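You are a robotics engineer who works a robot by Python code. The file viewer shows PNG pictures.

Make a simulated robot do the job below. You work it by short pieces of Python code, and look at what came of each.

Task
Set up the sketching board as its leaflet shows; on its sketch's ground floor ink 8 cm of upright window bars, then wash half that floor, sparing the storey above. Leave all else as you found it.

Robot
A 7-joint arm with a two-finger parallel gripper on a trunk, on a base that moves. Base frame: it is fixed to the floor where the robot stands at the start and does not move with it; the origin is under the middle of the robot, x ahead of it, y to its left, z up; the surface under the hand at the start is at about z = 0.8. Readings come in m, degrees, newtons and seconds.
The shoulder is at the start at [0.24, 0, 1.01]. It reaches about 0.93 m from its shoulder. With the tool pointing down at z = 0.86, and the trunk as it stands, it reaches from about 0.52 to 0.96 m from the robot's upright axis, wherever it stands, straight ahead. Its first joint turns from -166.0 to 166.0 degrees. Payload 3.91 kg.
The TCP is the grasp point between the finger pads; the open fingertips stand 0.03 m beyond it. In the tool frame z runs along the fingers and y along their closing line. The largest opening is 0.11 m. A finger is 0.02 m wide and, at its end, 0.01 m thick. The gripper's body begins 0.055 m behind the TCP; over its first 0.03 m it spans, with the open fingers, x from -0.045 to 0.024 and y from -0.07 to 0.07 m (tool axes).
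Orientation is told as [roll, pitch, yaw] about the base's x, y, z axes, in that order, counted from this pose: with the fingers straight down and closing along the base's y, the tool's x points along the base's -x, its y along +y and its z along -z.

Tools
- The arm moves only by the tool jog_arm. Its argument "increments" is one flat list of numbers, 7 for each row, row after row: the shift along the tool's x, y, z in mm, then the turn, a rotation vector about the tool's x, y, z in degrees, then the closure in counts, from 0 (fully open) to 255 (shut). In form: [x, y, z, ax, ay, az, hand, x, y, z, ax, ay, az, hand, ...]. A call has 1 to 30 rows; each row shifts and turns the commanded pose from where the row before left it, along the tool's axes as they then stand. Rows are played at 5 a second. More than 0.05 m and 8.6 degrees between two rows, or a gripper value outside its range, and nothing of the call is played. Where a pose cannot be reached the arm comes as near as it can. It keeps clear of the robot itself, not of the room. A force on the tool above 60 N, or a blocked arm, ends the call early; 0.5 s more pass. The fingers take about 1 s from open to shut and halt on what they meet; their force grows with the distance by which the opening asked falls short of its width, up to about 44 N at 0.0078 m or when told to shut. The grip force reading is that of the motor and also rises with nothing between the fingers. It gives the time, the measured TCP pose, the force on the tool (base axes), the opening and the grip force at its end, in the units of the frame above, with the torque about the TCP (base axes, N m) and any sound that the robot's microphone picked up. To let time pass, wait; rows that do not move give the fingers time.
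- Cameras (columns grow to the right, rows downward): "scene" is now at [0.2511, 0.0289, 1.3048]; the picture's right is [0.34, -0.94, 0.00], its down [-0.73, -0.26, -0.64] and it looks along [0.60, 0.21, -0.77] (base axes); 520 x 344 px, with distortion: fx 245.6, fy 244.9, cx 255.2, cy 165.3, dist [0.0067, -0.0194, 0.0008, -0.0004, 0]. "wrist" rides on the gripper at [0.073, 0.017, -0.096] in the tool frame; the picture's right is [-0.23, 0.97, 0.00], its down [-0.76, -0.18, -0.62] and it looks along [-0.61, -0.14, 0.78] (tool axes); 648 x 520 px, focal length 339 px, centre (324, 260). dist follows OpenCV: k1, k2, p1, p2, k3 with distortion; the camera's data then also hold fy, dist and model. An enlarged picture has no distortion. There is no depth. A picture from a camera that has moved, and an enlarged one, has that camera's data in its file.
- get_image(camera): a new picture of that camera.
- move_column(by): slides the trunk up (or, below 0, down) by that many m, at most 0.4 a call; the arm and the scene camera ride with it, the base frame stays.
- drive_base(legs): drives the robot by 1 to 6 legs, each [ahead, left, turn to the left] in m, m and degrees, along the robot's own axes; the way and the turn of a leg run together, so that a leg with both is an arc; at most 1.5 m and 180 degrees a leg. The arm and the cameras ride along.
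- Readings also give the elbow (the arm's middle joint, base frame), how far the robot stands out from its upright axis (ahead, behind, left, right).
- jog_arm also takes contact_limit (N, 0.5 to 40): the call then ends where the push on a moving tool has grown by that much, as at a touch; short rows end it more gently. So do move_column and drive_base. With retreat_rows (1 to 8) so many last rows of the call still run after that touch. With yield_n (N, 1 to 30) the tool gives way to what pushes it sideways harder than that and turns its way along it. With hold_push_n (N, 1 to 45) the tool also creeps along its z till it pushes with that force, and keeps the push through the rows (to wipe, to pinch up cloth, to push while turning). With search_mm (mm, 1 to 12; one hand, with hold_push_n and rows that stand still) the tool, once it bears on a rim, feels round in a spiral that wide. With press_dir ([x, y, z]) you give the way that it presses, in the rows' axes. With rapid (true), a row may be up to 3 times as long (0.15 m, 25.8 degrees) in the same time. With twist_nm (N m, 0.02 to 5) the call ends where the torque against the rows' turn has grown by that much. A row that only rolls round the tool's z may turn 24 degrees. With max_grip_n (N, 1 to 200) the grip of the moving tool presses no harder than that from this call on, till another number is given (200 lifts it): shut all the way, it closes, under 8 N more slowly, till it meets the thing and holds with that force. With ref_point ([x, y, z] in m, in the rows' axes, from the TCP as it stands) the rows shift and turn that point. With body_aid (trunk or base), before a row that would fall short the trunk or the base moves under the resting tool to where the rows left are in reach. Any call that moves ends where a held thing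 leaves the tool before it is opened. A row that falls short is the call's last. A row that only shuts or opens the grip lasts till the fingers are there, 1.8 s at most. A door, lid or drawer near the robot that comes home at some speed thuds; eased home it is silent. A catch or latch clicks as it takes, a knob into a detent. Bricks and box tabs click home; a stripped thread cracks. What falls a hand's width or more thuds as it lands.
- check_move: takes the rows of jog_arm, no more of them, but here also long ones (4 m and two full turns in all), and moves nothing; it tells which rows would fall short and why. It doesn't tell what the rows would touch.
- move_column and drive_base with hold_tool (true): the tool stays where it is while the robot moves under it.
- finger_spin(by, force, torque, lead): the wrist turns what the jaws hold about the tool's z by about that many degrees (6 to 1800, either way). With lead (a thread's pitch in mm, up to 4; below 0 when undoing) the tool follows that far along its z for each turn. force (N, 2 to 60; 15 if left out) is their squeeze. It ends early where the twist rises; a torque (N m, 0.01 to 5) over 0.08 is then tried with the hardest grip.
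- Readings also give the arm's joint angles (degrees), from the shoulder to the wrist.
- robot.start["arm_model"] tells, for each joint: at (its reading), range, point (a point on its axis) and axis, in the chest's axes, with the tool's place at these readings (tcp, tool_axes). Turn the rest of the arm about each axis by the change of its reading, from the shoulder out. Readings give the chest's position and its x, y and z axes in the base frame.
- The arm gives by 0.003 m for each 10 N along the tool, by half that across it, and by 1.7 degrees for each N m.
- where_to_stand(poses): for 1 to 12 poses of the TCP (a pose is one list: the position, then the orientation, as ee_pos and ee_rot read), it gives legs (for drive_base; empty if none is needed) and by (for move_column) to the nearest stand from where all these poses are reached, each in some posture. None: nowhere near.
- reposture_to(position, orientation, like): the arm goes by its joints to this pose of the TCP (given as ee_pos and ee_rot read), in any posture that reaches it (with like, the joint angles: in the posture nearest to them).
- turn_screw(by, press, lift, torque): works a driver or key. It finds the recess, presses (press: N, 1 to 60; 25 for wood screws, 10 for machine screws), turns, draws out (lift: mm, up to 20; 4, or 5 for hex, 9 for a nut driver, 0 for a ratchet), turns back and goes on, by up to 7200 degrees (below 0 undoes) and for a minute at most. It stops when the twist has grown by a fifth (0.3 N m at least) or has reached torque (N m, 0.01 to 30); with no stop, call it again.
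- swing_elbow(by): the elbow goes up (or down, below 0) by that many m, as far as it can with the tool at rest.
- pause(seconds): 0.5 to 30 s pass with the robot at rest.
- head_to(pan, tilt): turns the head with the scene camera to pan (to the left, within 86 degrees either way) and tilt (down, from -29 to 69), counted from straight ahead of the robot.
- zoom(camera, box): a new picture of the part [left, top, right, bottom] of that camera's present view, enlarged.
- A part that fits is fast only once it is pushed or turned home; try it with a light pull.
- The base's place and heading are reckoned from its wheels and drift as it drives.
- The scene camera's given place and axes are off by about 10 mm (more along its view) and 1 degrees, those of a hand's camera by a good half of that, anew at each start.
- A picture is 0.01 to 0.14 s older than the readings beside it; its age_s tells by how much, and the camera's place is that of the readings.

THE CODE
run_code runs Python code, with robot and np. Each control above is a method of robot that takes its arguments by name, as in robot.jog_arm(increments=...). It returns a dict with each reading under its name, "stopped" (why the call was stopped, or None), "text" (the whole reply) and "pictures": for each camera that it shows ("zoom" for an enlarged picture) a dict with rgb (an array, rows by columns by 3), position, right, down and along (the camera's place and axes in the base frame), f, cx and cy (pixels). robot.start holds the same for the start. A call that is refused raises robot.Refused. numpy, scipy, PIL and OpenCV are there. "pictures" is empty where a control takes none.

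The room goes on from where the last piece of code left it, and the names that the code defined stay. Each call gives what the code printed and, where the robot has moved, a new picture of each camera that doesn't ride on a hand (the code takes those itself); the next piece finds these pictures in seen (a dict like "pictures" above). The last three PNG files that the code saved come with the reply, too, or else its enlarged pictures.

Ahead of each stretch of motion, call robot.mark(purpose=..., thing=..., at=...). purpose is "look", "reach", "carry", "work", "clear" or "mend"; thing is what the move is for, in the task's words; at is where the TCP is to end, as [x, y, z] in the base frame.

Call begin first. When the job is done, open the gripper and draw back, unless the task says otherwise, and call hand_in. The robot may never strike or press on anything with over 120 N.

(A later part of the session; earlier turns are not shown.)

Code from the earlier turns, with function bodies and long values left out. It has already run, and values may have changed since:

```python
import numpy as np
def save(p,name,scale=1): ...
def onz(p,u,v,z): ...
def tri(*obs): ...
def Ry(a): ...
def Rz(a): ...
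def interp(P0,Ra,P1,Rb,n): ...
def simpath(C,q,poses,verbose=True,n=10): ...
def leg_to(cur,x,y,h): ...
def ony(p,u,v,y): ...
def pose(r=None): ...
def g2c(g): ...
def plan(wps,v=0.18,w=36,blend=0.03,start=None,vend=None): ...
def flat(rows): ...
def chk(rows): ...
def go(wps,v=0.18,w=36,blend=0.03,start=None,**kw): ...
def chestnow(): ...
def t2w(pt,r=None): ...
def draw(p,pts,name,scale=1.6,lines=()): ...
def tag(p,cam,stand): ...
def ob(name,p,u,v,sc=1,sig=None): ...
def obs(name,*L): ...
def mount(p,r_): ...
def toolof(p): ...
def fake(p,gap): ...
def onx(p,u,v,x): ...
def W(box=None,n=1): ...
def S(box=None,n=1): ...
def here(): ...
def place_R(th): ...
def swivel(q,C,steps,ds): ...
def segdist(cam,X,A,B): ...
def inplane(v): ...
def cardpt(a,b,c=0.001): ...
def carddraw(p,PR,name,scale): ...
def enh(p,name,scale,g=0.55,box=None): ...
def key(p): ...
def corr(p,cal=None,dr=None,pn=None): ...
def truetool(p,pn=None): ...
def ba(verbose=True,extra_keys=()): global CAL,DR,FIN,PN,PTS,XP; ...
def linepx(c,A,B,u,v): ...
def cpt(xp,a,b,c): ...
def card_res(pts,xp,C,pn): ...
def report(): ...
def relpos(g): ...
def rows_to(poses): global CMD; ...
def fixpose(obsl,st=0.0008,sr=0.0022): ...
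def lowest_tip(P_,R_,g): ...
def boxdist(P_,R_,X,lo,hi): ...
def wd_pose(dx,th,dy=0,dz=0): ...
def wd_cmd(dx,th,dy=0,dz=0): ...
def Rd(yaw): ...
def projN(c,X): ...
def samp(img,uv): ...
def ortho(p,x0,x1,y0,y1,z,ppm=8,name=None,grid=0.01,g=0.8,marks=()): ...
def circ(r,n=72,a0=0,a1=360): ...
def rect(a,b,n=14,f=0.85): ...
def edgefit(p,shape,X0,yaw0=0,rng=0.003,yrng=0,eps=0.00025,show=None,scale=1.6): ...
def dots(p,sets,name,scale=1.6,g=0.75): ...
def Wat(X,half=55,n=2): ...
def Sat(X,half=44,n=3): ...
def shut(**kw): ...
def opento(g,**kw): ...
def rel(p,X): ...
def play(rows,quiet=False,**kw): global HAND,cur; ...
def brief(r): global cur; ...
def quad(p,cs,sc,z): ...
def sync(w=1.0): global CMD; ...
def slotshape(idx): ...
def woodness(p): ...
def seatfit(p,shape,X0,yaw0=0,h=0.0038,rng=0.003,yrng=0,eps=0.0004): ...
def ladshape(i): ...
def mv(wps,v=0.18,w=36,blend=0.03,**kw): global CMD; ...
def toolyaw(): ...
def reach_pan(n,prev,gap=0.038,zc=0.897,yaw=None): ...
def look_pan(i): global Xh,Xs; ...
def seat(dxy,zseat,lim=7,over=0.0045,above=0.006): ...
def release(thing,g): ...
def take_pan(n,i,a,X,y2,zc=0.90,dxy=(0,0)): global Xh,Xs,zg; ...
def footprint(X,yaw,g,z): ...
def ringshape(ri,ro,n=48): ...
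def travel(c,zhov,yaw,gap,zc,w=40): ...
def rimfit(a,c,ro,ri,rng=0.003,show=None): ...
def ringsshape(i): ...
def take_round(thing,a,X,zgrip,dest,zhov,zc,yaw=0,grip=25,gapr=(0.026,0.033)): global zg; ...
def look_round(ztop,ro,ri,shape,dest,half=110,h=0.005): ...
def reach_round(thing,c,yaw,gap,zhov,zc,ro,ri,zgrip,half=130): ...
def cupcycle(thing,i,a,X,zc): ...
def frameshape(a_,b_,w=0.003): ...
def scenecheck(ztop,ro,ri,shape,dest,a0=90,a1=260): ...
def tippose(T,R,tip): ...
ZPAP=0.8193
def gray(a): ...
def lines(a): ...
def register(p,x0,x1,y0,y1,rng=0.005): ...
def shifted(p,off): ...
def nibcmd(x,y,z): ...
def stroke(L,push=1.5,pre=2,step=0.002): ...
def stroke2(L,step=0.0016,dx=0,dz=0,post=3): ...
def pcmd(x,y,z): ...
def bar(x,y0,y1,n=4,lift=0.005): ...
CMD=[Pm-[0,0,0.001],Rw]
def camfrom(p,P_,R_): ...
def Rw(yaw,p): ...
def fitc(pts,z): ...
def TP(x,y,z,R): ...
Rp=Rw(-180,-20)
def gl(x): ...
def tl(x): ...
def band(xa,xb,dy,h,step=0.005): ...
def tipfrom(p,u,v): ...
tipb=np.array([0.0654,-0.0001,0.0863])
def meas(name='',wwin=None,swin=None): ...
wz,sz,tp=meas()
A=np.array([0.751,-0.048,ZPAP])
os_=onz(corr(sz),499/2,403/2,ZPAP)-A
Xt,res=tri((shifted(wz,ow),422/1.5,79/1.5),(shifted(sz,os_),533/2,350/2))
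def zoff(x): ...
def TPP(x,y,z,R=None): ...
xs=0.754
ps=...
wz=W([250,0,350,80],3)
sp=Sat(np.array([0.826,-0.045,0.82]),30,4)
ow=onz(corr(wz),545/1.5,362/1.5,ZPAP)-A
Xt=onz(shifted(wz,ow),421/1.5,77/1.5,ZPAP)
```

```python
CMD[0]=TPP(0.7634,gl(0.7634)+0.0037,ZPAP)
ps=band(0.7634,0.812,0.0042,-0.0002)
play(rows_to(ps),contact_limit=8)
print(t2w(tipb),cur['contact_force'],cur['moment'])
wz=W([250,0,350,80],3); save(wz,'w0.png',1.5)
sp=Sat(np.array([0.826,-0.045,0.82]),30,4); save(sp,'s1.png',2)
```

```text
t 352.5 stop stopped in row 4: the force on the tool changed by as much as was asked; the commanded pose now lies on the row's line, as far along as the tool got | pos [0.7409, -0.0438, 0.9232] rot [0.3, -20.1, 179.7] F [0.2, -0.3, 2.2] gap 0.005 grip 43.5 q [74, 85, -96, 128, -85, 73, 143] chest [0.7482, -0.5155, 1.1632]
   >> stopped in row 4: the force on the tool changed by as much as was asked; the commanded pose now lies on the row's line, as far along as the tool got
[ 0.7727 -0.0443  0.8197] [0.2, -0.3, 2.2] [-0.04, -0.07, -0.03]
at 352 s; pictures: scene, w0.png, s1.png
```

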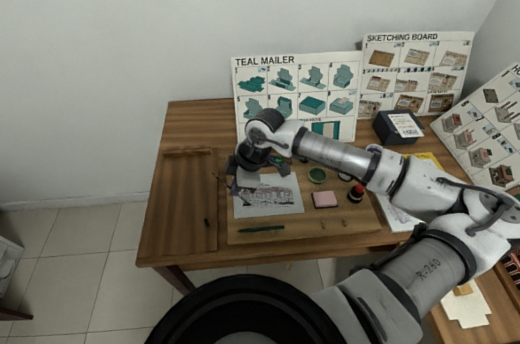

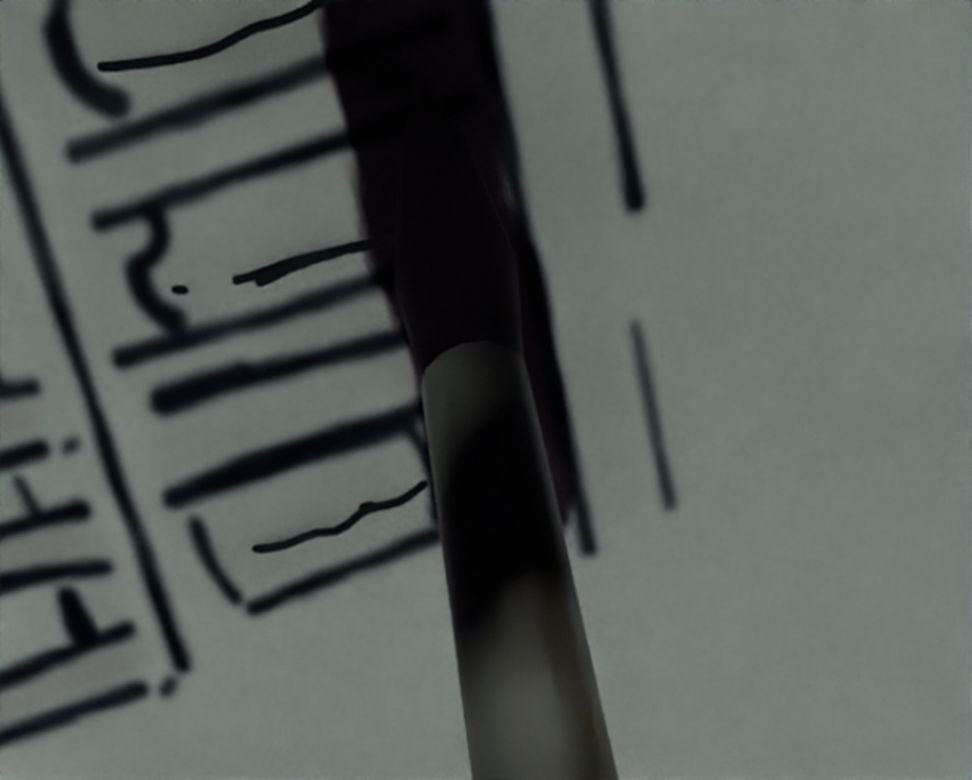

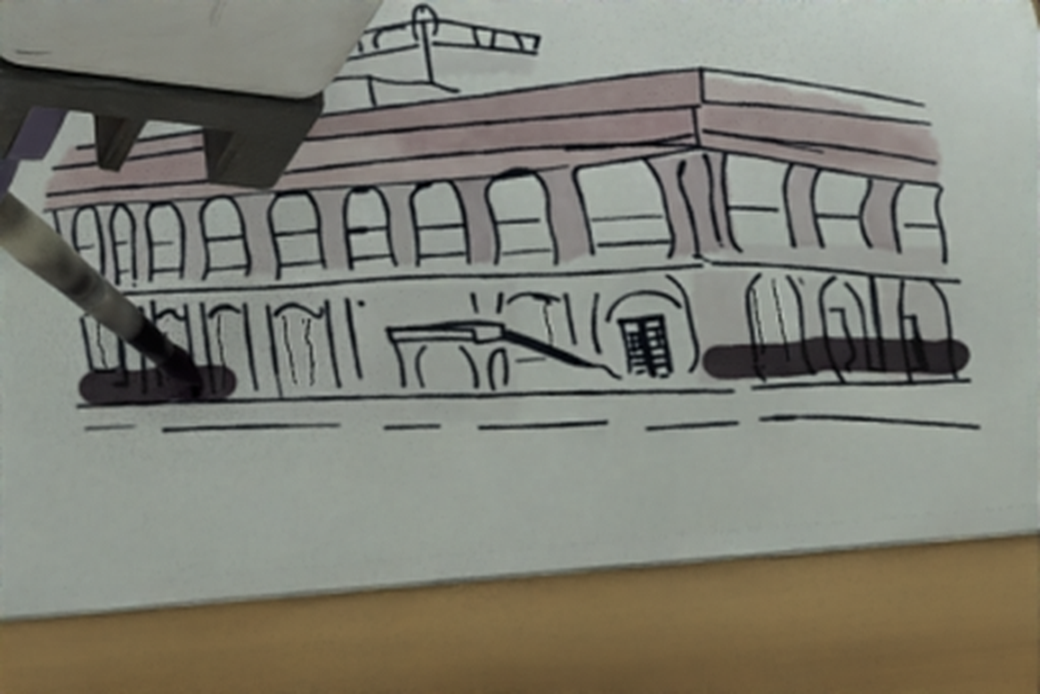

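```python
ow=onz(corr(wz),590/1.5,553/1.5,ZPAP)-A
Xt=onz(shifted(wz,ow),421/1.5,77/1.5,ZPAP); print(ow,Xt,Xt[1]-gl(Xt[0]))
CMD[0]=TPP(Xt[0],Xt[1]+0.0005,ZPAP-0.0003)
print(CMD[0],cur['ee_pos'])
Rs=Rw(-93,-28)
C=chestnow(); q=np.array(cur['joint angles'])
x1=0.774
path=[(TPP(Xt[0],Xt[1],ZPAP+0.007),Rp),(TPP(x1,gl(x1)+0.0037,ZPAP+0.008,Rw(-135,-24)),Rw(-135,-24)),(TPP(x1,gl(x1)+0.0037,ZPAP+0.004,Rs),Rs),(TPP(0.898,-0.05,ZPAP,Rs),Rs),(TPP(0.754,-0.04,ZPAP,Rs),Rs)]
simpath(C,q,path)
for P,R in path[2:]:
    print('tcp',P.round(3),'cam',(P+R@[0.073,0.017,-0.096]).round(3),'wrist',(P+R@[0,0,-0.22]).round(3))
```

```text
[-0.0002  0.0016  0.    ] [ 0.7723 -0.046   0.8193] 0.003114446819849473
[ 0.7389 -0.0445  0.9214] [0.7409, -0.0438, 0.9232]
    [ 74.  85. -95. 128. -85.  73. 143.] [ 1.08 -0.28  1.13] 0.0
    [ 69.  84. -94. 120. -73.  87.  95.] [ 1.07 -0.26  1.12] 0.0
    [ 60.  88. -96. 113. -71. 101.  58.] [ 1.04 -0.21  1.14] 0.0
    [ 73.  91. -99. 109. -74. 103.  40.] [ 1.08 -0.28  1.16] 0.0
    [ 57.  87. -96. 112. -72. 100.  60.] [ 1.03 -0.19  1.14] 0.0
tcp [ 0.772 -0.062  0.929] cam [0.795 0.047 0.98 ] wrist [0.777 0.041 1.123]
tcp [ 0.896 -0.066  0.926] cam [0.919 0.042 0.976] wrist [0.901 0.037 1.12 ]
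tcp [ 0.752 -0.056  0.925] cam [0.775 0.052 0.976] wrist [0.757 0.047 1.119]
at 352 s; pictures: none, as the robot has not moved
```

```python
robot.mark(purpose='work',thing='turn the brush for strokes across its lean',at=[float(v) for v in path[2][0]])
wps=[(path[0][0],Rp,None,0.04),(path[1][0],path[1][1],None,0.1),(TPP(x1,gl(x1)+0.0037,ZPAP+0.005,Rs),Rs,None,0.1)]
rows=plan(wps,blend=0.003); print(len(rows)); chk(rows)
mv(wps,blend=0.003)
wz,sz,tp=meas(); print(tp,t2w(tipb))
```

```text
14
14 rows: every row is in reach
t 355.7 stop None | pos [0.7732, -0.0607, 0.9306] rot [0.1, -27.8, -92.9] F [0.6, -0.8, -0.3] gap 0.005 grip 43.9 q [60, 89, -98, 113, -71, 99, 57] chest [0.7481, -0.5159, 1.1662]
[ 0.7726 -0.0444  0.8232] [ 0.7741 -0.0431  0.8238]
at 356 s; pictures: scene, w0.png, s1.png
```

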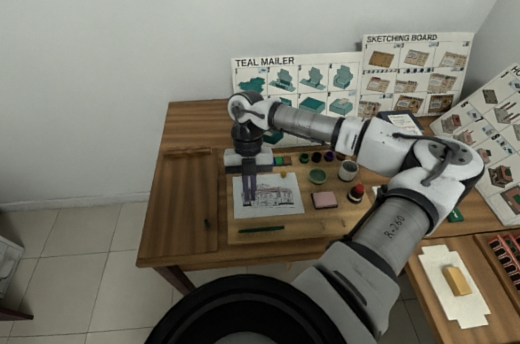

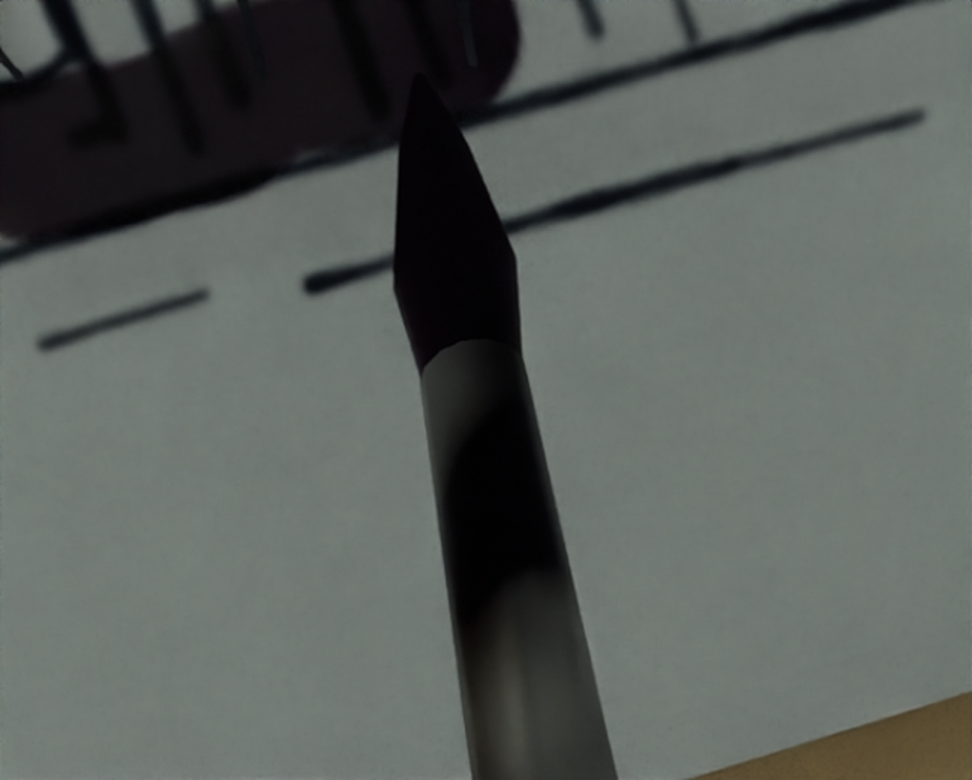

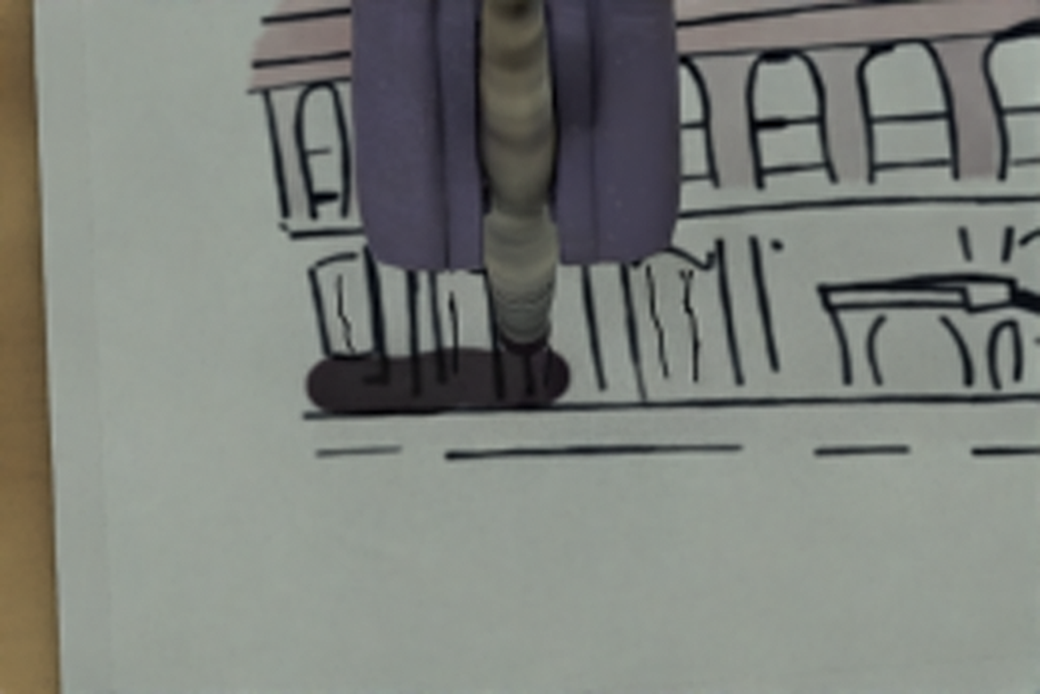

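```python
os_=onz(corr(sz),305/2,415/2,ZPAP)-A
D1=onz(shifted(sz,os_),449/2,456/2,ZPAP); D2=onz(shifted(sz,os_),739/2,448/2,ZPAP); D0=onz(shifted(sz,os_),318/2,453/2,ZPAP)
cw=corr(wz)
E1=onz(cw,310/1.5,284/1.5,ZPAP);E2=onz(cw,919/1.5,116/1.5,ZPAP);E0=onz(cw,44/1.5,346/1.5,ZPAP)
print(D0,D1,D2); print(E0-D0,E1-D1,E2-D2)
ow=((E0-D0)+(E1-D1)+(E2-D2))/3
print(tipfrom(wz,420/1.5,73/1.5))
T,Rt=truetool(wz); Xt=T+Rt@tipfrom(wz,420/1.5,73/1.5)[0]-ow; print(Xt,Xt-tp,Xt[1]-gl(Xt[0]))
print(tri((shifted(wz,ow),420/1.5,73/1.5),(shifted(sz,os_),524/2,347/2)))
```

```text
[ 0.752  -0.0524  0.8193] [ 0.765  -0.054   0.8193] [ 0.7939 -0.056   0.8193]
[0.     0.0014 0.    ] [-0.0001  0.0016  0.    ] [0.0001 0.0016 0.    ]
(array([ 0.0657, -0.0002,  0.086 ]), array([ 0.0657, -0.    ,  0.0839]))
[ 0.7735 -0.0446  0.8237] [ 0.0009 -0.0002  0.0005] 0.00460786039878492
(array([ 0.7734, -0.0448,  0.8234]), [0.0, 0.0])
at 356 s; pictures: none, as the robot has not moved
```

```python
tipb=np.array([0.0657,-0.0002,0.0860])
OFS=np.array([0.0009,-0.0003,0.0003])
def TS(x,dy,h): return TP(x-OFS[0],gl(x)+dy-OFS[1],ZPAP+h-OFS[2],Rs)
def band(xa,xb,dy,h,step=0.005):
    n=int(np.ceil(abs(xb-xa)/step)); f=lambda g,x:(g(x) if callable(g) else g)
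    return [(TS(x,f(dy,x),f(h,x)),Rs,255) for x in np.linspace(xa,xb,n+1)[1:]]
robot.mark(purpose='work',thing='wash the ground floor',at=[float(v) for v in TS(0.898,0.0036,0)])
xs=0.774
ps=[(TS(xs,0.0037,h),Rs,255) for h in (0.0015,0.0003,-0.0005)]+band(xs,0.835,0.0036,-0.0007)
play(rows_to(ps),contact_limit=10)
print(t2w(tipb),cur['contact_force'],cur['moment'])
wz=W([230,0,370,112],3); save(wz,'w0.png',1.5)
sp=Sat(np.array([0.826,-0.045,0.82]),30,4); save(sp,'s1.png',2)
```

```text
t 359.3 stop None | pos [0.8351, -0.0665, 0.9261] rot [-0.3, -27.9, -93.0] F [0.1, 0.1, -0.7] gap 0.005 grip 44.5 q [67, 95, -101, 113, -69, 97, 47] chest [0.748, -0.5153, 1.1568]
[ 0.8354 -0.0487  0.8194] [0.1, 0.1, -0.7] [-0.04, -0.04, 0.0]
at 359 s; pictures: scene, w0.png, s1.png
```

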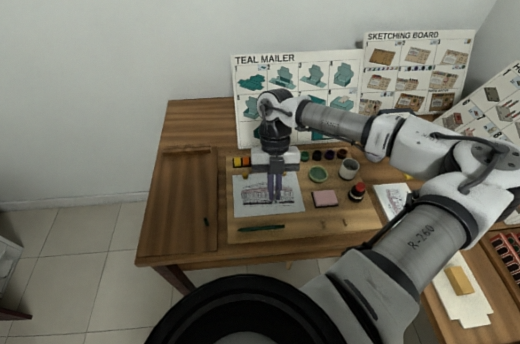

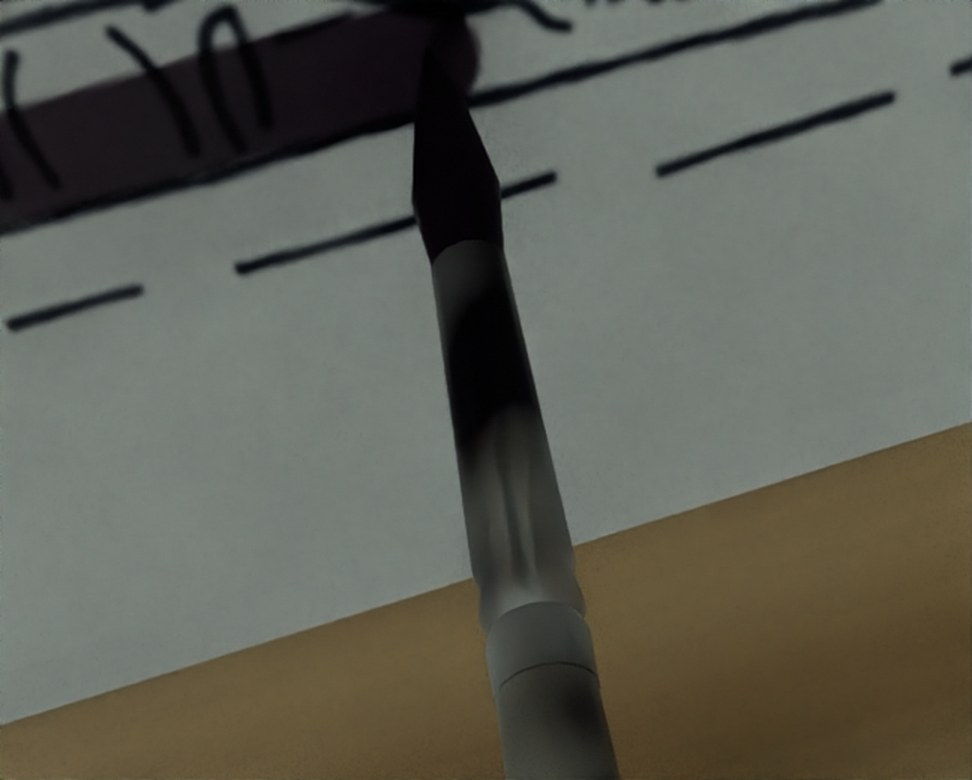

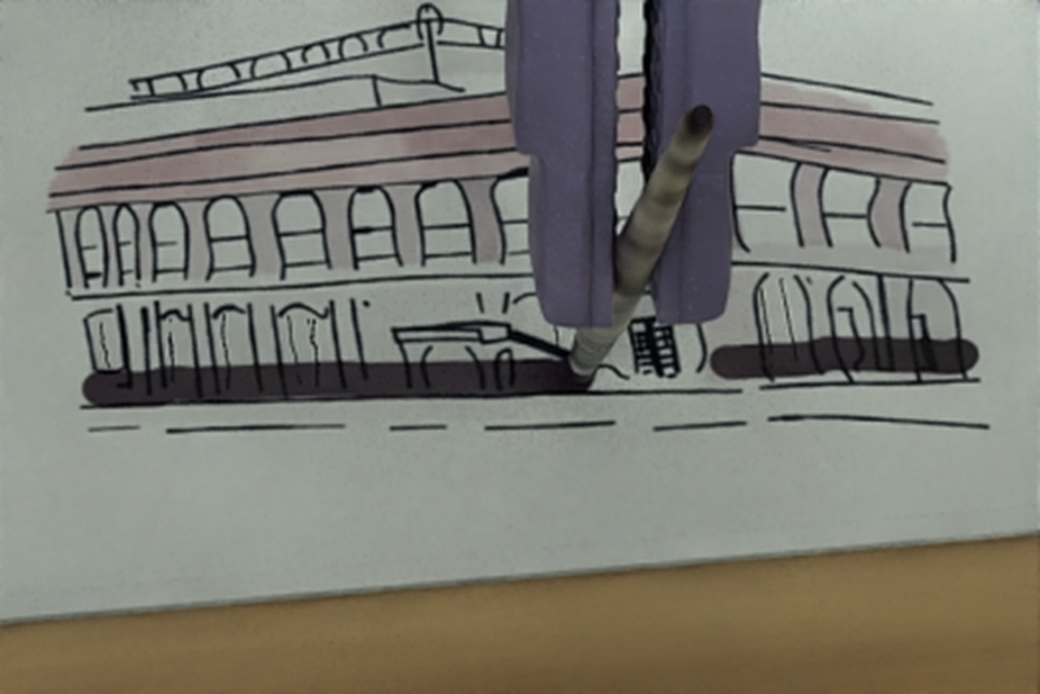

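```python
robot.mark(purpose='work',thing='wash the ground floor',at=[float(v) for v in TS(0.754,0.0076,0)])
ps=band(0.835,0.898,0.0037,-0.0010,0.008)+[(TS(0.8985,0.0076,-0.0010),Rs,255)]+band(0.8985,0.83,0.0076,-0.0010,0.008)
play(rows_to(ps),contact_limit=10)
print(t2w(tipb),cur['contact_force'],cur['moment'])
wz=W([230,0,370,112],3); save(wz,'w0.png',1.5)
sp=Sat(np.array([0.826,-0.045,0.82]),30,4); save(sp,'s1.png',2)
```

```text
t 365.1 stop None | pos [0.8312, -0.0606, 0.9264] rot [0.1, -27.9, -93.1] F [1.6, -1.0, 3.7] gap 0.0056 grip 43.6 q [66, 96, -101, 112, -68, 96, 47] chest [0.7479, -0.5156, 1.1571]
[ 0.8321 -0.0428  0.8197] [1.6, -1.0, 3.7] [0.03, -0.18, -0.02]
at 365 s; pictures: scene, w0.png, s1.png
```

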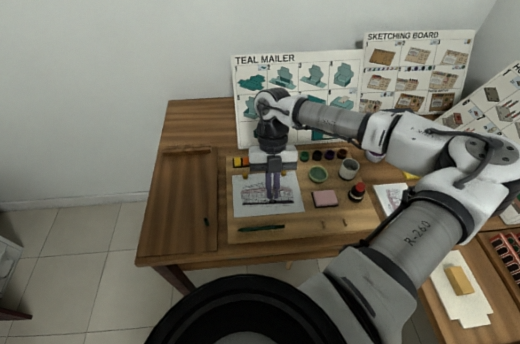

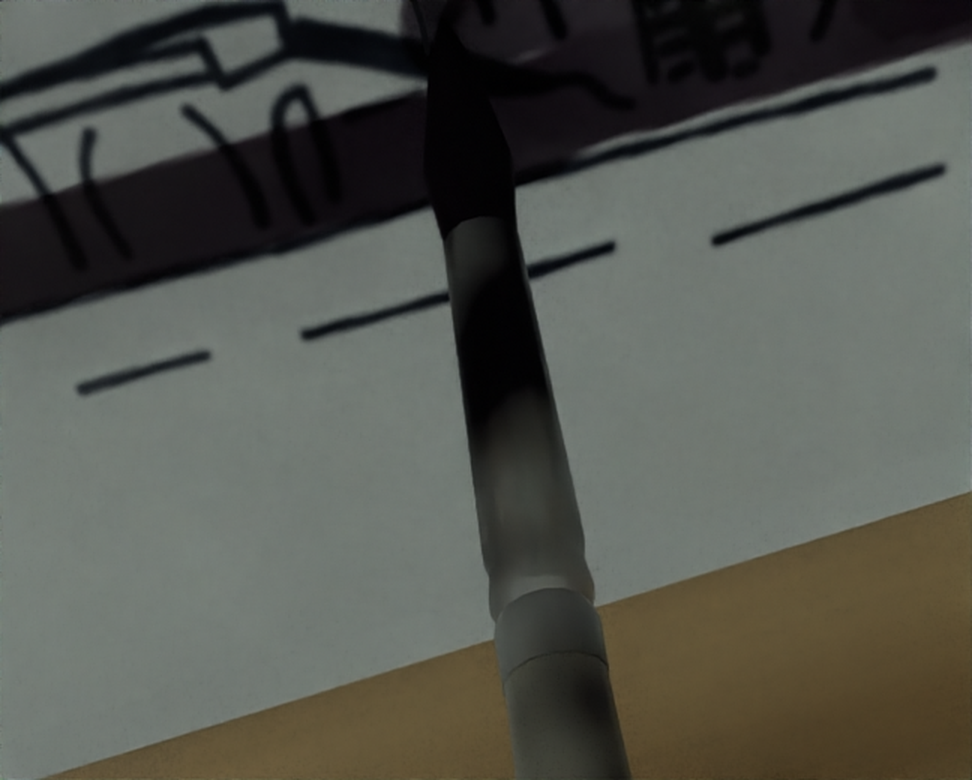

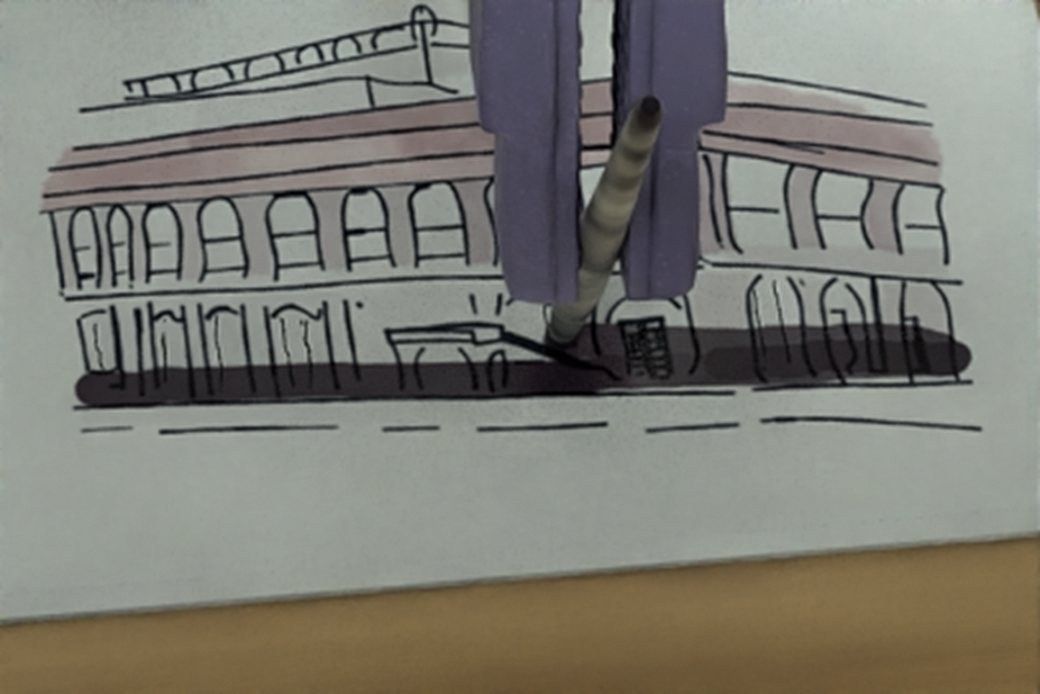

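```python
def paperview(p,x0=0.735,x1=0.915,y0=-0.07,y1=-0.015,ppm=7,name=None,win=(0.75,0.80,-0.025,0.02),grid=0.01):
    o,sc=register(p,*win)
    im=ortho(p,x0+o[0],x1+o[0],y0+o[1],y1+o[1],ZPAP,ppm=ppm)
    return im,o,sc
def showpv(im,name,x0=0.735,y1=-0.015,ppm=7):
    from PIL import Image,ImageDraw
    I=Image.fromarray(np.clip(im,0,255).astype('uint8')); d=ImageDraw.Draw(I)
    xs=np.linspace(0.751,0.901,31)
    for f,c in ((gl,'yellow'),(tl,'cyan')):
        for x in xs:
            u=(x-x0)*1000*ppm; v=(y1-f(x))*1000*ppm; d.ellipse([u-1.5,v-1.5,u+1.5,v+1.5],fill=c)
    I.save(name)
im,o,sc=paperview(sp); print(o,sc,im.shape,im.max())
showpv(im,'o1.png')
def prof(im,x,x0=0.735,y1=-0.015,ppm=7):
    u=int((x-x0)*1000*ppm); out=[]
    for dy in np.arange(-2,22,1.0):
        v=int((y1-gl(x)-dy/1000)*1000*ppm); out.append(int(np.median(im[v-1:v+2,u-7:u+8,1])))
    return out
for x in (0.781,0.802,0.813,0.840,0.859,0.863,0.877,0.896): print(x,prof(im,x))
```

```text
[-0.0014  0.001   0.    ] 0.9552871584892273 (385, 1261, 3) 186.8030113136192
0.781 [152, 126, 45, 36, 32, 30, 33, 31, 29, 96, 107, 107, 110, 102, 93, 94, 99, 113, 106, 97, 112, 150, 158, 76]
0.802 [149, 111, 29, 40, 41, 41, 41, 41, 68, 146, 145, 145, 146, 148, 148, 150, 150, 152, 149, 148, 148, 149, 151, 161]
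0.813 [145, 57, 39, 45, 44, 43, 43, 39, 87, 142, 140, 144, 50, 130, 40, 48, 149, 149, 148, 146, 147, 144, 145, 151]
0.84 [153, 39, 75, 28, 24, 14, 15, 28, 27, 33, 36, 37, 35, 37, 38, 95, 107, 85, 85, 94, 86, 88, 82, 80]
0.859 [140, 73, 115, 42, 34, 36, 37, 36, 36, 38, 53, 53, 51, 81, 145, 144, 144, 144, 142, 143, 143, 145, 146, 146]
0.863 [154, 139, 94, 41, 34, 33, 34, 35, 35, 34, 51, 53, 49, 107, 146, 145, 145, 144, 145, 143, 144, 143, 145, 144]
0.877 [169, 61, 91, 51, 42, 28, 27, 30, 28, 28, 33, 42, 42, 120, 124, 121, 126, 137, 151, 151, 151, 154, 161, 123]
0.896 [135, 82, 83, 33, 35, 33, 33, 33, 33, 51, 52, 142, 146, 146, 146, 145, 148, 148, 147, 149, 90, 114, 150, 149]
at 365 s; pictures: o1.png
```

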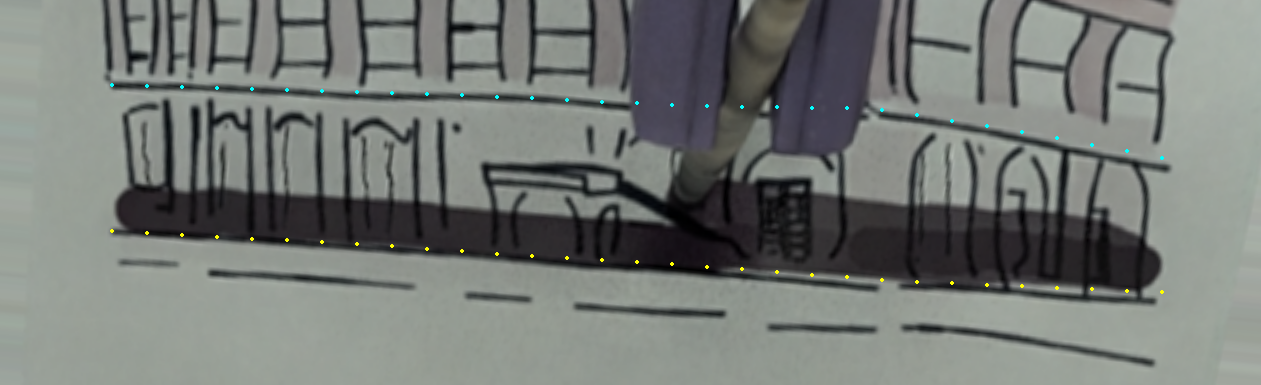

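```python
ps=band(0.83,0.7535,lambda x:np.interp(x,[0.81,0.83],[0.0067,0.0076]),-0.0009,0.008)
play(rows_to(ps),contact_limit=10)
print(t2w(tipb),cur['contact_force'],cur['moment'])
wz=W([230,0,370,112],3); save(wz,'w0.png',1.5)
sp=Sat(np.array([0.826,-0.045,0.82]),30,4); save(sp,'s1.png',2)
im,o,sc=paperview(sp,win=(0.80,0.89,-0.03,0.01)); print(o,sc); showpv(im,'o1.png')
for x in (0.781,0.802,0.813,0.829,0.840,0.859,0.877,0.896): print(x,prof(im,x))
```

```text
t 368.6 stop None | pos [0.7514, -0.0581, 0.9245] rot [0.1, -27.9, -93.1] F [2.5, -1.5, 3.7] gap 0.0056 grip 43.7 q [57, 94, -100, 113, -67, 94, 57] chest [0.7472, -0.5148, 1.1585]
[ 0.7523 -0.0403  0.8178] [2.5, -1.5, 3.7] [0.09, -0.17, -0.05]
[-0.0015  0.0002  0.    ] 0.9060503244400024
0.781 [150, 152, 87, 39, 28, 25, 20, 22, 19, 21, 36, 41, 32, 33, 31, 53, 98, 105, 114, 108, 103, 124, 145, 155]
0.802 [149, 152, 64, 37, 40, 40, 41, 40, 39, 56, 61, 62, 62, 60, 58, 140, 156, 155, 152, 150, 149, 148, 149, 153]
0.813 [150, 144, 27, 44, 43, 43, 44, 42, 42, 58, 60, 60, 61, 16, 57, 11, 95, 157, 154, 152, 151, 150, 149, 150]
0.829 [159, 154, 22, 44, 44, 45, 47, 47, 41, 58, 28, 14, 24, 66, 64, 145, 160, 160, 160, 162, 159, 62, 162, 163]
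0.84 [156, 137, 65, 56, 46, 42, 31, 41, 50, 54, 62, 64, 64, 65, 62, 76, 143, 123, 133, 129, 117, 150, 161, 163]
0.859 [159, 86, 135, 65, 37, 36, 37, 37, 36, 35, 46, 53, 53, 50, 127, 148, 146, 146, 146, 146, 147, 147, 147, 149]
0.877 [168, 166, 53, 64, 50, 34, 30, 30, 29, 28, 26, 41, 44, 57, 138, 136, 135, 149, 148, 153, 153, 153, 157, 166]
0.896 [167, 85, 146, 33, 33, 36, 34, 35, 35, 43, 51, 79, 150, 149, 150, 150, 150, 150, 150, 149, 156, 53, 150, 150]
at 369 s; pictures: scene, w0.png, s1.png, o1.png
```

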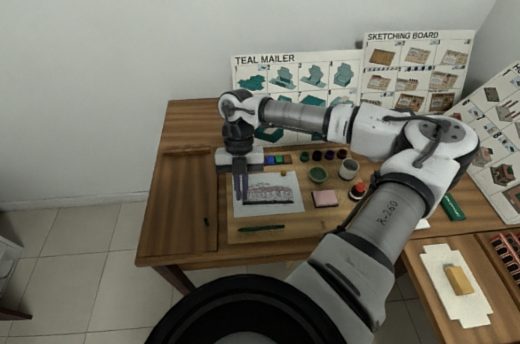

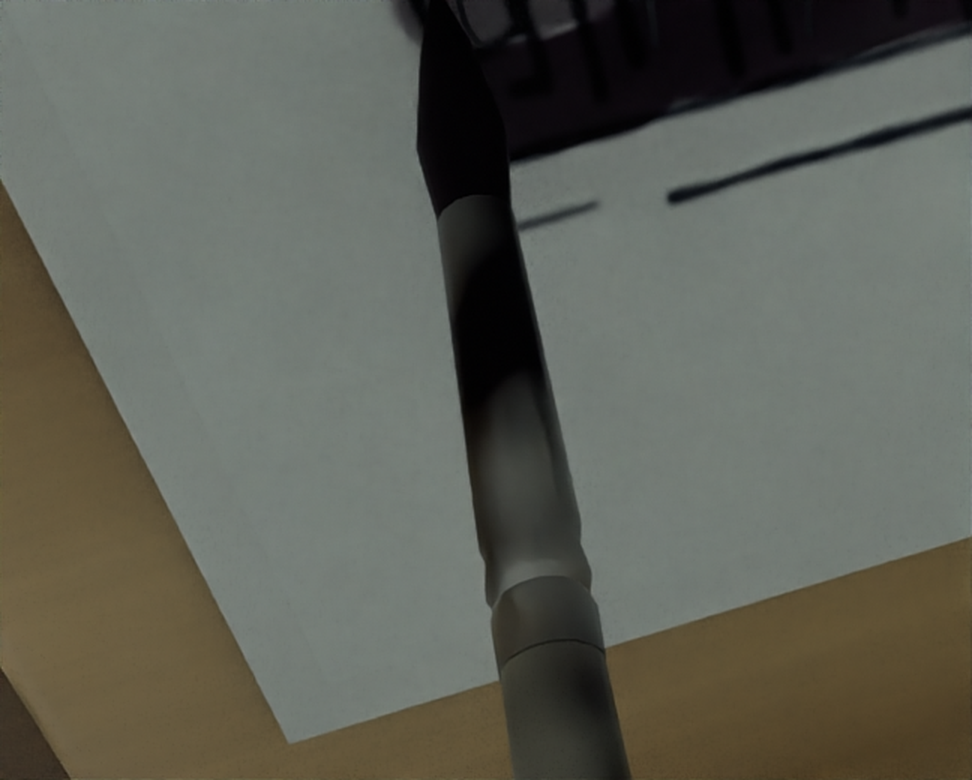

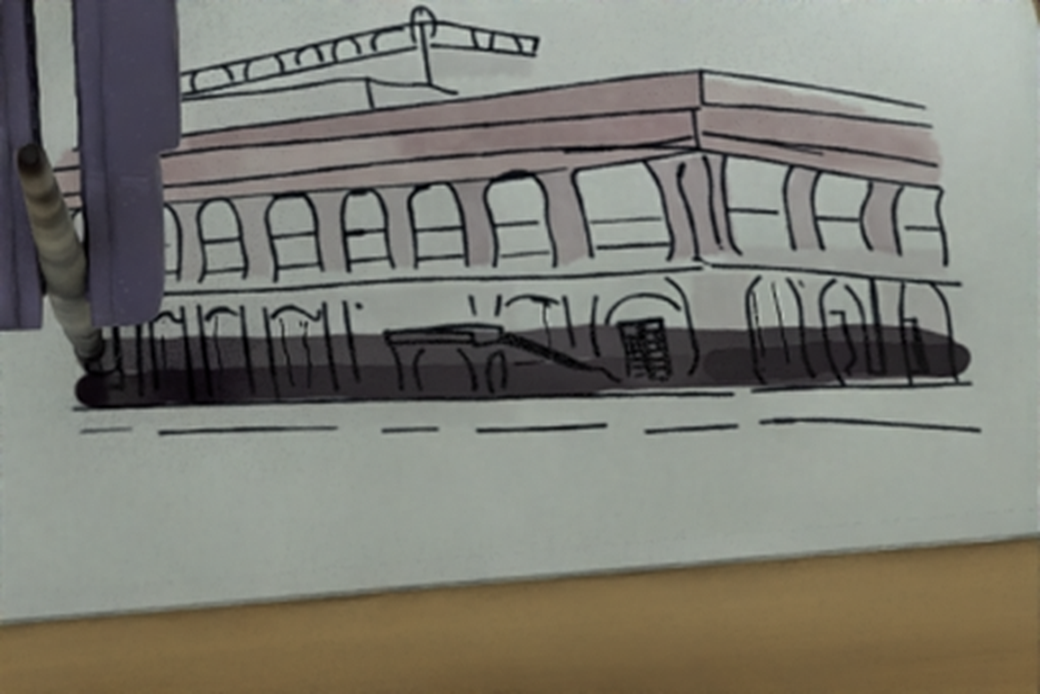

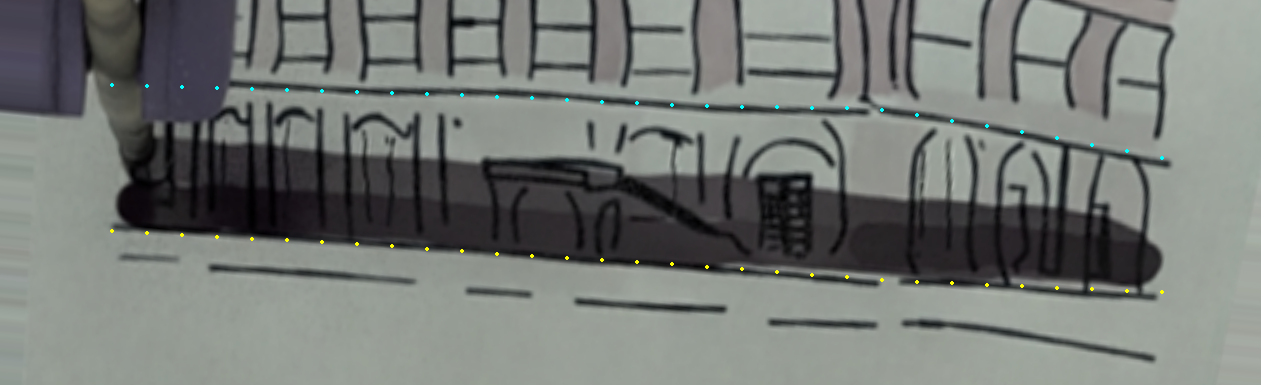

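```python
robot.mark(purpose='work',thing='wash the ground floor',at=[float(v) for v in TS(0.897,0.0085,-0.002)])
hf=lambda x:np.interp(x,[0.7535,0.772,0.835,0.9],[-0.0009,-0.0016,-0.0022,-0.0023])
ps=[(TS(0.7545,0.0085,-0.0009),Rs,255)]+band(0.7545,0.835,0.0085,hf,0.008)
play(rows_to(ps),contact_limit=10)
print(t2w(tipb),cur['contact_force'],cur['moment'])
wz=W([230,0,370,112],3); save(wz,'w0.png',1.5)
sp=Sat(np.array([0.826,-0.045,0.82]),30,4); save(sp,'s1.png',2)
im,o,sc=paperview(sp); print(o,sc); showpv(im,'o1.png')
for x in (0.756,0.781,0.802,0.813,0.859,0.877,0.896): print(x,prof(im,x))
```

```text
t 372.5 stop None | pos [0.835, -0.061, 0.925] rot [-0.3, -28.1, -92.8] F [0.1, 0.1, 0.1] gap 0.0056 grip 44.4 q [66, 95, -102, 112, -68, 96, 46] chest [0.7472, -0.5146, 1.1584]
[ 0.8352 -0.0435  0.8182] [0.1, 0.1, 0.1] [-0.02, 0.01, -0.03]
[-0.0001  0.0009  0.    ] 0.9671920537948608
0.756 [152, 139, 20, 38, 38, 38, 36, 36, 16, 47, 62, 63, 62, 64, 68, 70, 82, 133, 146, 147, 70, 152, 142, 61]
0.781 [152, 125, 42, 38, 33, 31, 29, 29, 27, 43, 46, 45, 44, 44, 50, 86, 94, 114, 113, 102, 118, 146, 155, 75]
0.802 [148, 108, 33, 40, 41, 40, 38, 39, 46, 59, 60, 59, 59, 60, 101, 150, 148, 149, 146, 146, 147, 149, 151, 158]
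0.813 [145, 71, 38, 43, 41, 42, 41, 39, 49, 58, 59, 62, 21, 61, 19, 43, 152, 149, 147, 148, 148, 147, 148, 154]
0.859 [150, 58, 130, 39, 36, 37, 39, 37, 35, 34, 51, 51, 48, 65, 138, 139, 138, 138, 140, 142, 88, 62, 62, 62]
0.877 [167, 79, 79, 47, 43, 32, 32, 30, 32, 30, 32, 38, 40, 103, 136, 140, 143, 145, 146, 146, 151, 151, 161, 151]
0.896 [156, 67, 117, 30, 34, 34, 34, 34, 33, 47, 43, 121, 146, 146, 145, 144, 144, 145, 145, 144, 121, 79, 153, 151]
at 372 s; pictures: scene, w0.png, s1.png, o1.png
```

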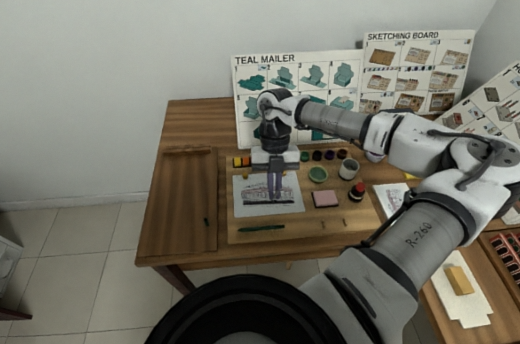

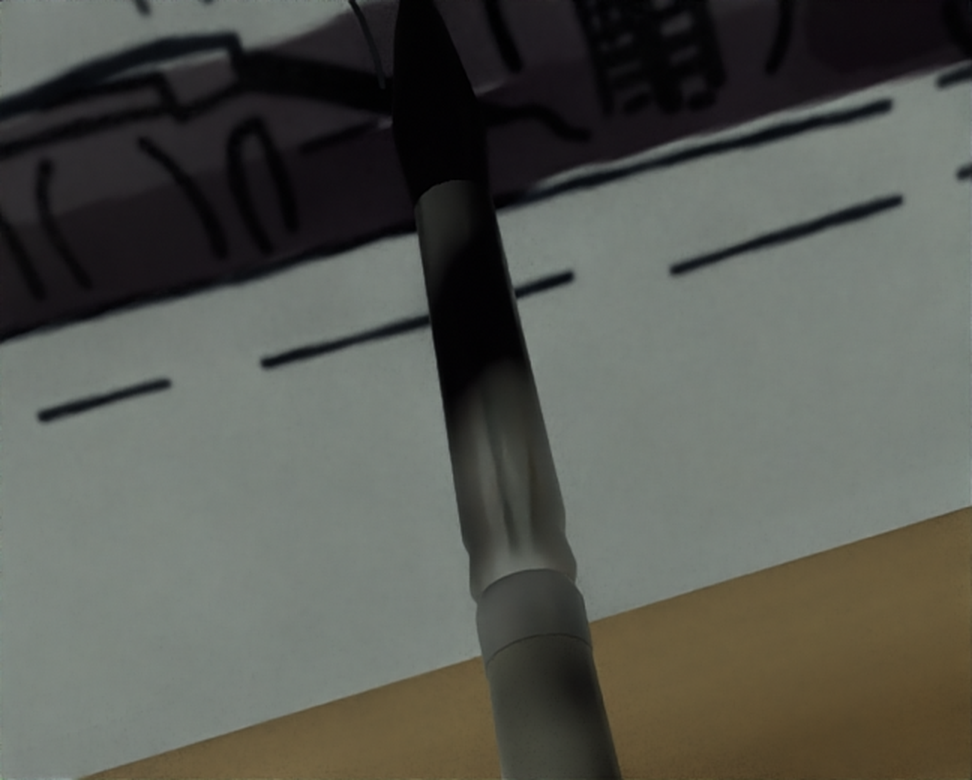

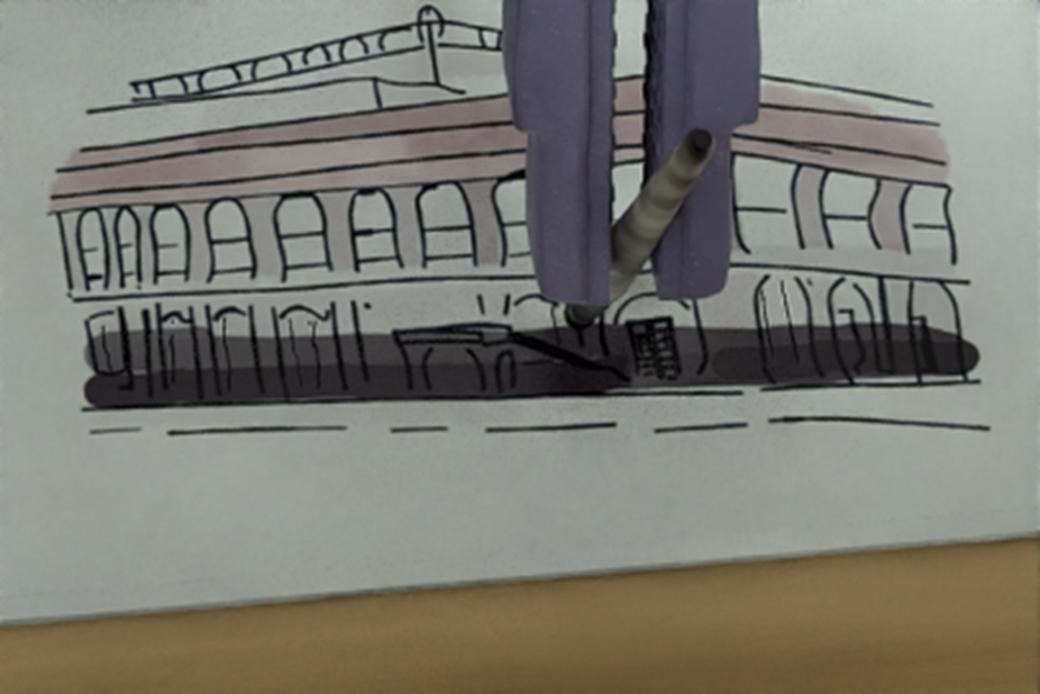

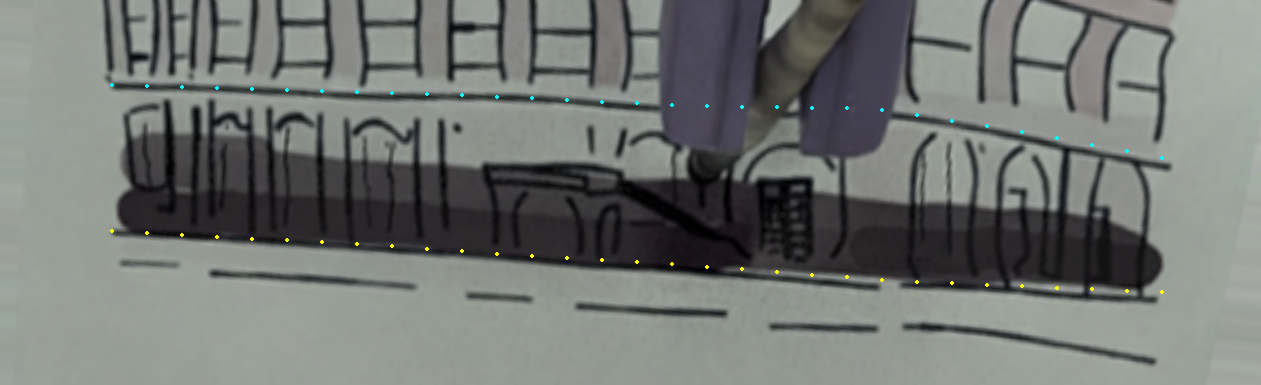

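```python
import cv2
def coverage(p,win=(0.75,0.80,-0.025,0.02),name='cov.png',thr=0.72,dy=0.0):
    im,o,sc=paperview(p,x0=0.735,x1=0.915,y0=-0.07,y1=-0.005,ppm=8,win=win)
    g=im[...,1].astype('float32')
    k=cv2.getStructuringElement(cv2.MORPH_ELLIPSE,(15,15))
    gc=cv2.morphologyEx(cv2.GaussianBlur(g,(0,0),1),cv2.MORPH_CLOSE,k)
    paper=np.median(g[-30:-5,200:1200]); m=gc<thr*paper
    H,Wd=m.shape; X=0.735+np.arange(Wd)/8000; Y=-0.005-np.arange(H)/8000
    XX,YY=np.meshgrid(X,Y)
    fl=(XX>=0.751)&(XX<=0.901)&(YY>=gl(XX)+dy)&(YY<=tl(XX)+dy)
    up=(XX>=0.751)&(XX<=0.901)&(YY>tl(XX)+dy)
    vis=im.copy().astype('uint8'); vis[m&fl]=(0.5*vis[m&fl]+[120,0,120]).astype('uint8')
    from PIL import Image
    Image.fromarray(vis).save(name)
    return (m&fl).sum()/fl.sum(), fl.sum()/64, m, fl, XX, YY, o, sc
cv,area,m,fl,XX,YY,o,sc=coverage(sp,dy=-0.0005)
top=[(round(x,3),round(1000*((m&fl&(YY<gl(XX)+0.0150))[:,int((x-0.735)*8000)].sum()/8000),1)) for x in np.arange(0.755,0.9,0.01)]
print(cv,area,top)
wf=W([200,0,440,192],3); save(wf,'w0.png',1.5)
sb=Sat(CMD[0]+CMD[1]@np.array([0.0,0,0.03]),16,4); save(sb,'s1.png',2)
```

```text
0.630495939335783 3338.046875 [(np.float64(0.755), np.float64(14.5)), (np.float64(0.765), np.float64(15.5)), (np.float64(0.775), np.float64(13.2)), (np.float64(0.785), np.float64(13.0)), (np.float64(0.795), np.float64(13.0)), (np.float64(0.805), np.float64(13.6)), (np.float64(0.815), np.float64(14.2)), (np.float64(0.825), np.float64(12.6)), (np.float64(0.835), np.float64(15.5)), (np.float64(0.845), np.float64(14.1)), (np.float64(0.855), np.float64(11.9)), (np.float64(0.865), np.float64(12.1)), (np.float64(0.875), np.float64(11.6)), (np.float64(0.885), np.float64(10.8)), (np.float64(0.895), np.float64(9.2))]
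at 372 s; pictures: cov.png, w0.png, s1.png
```

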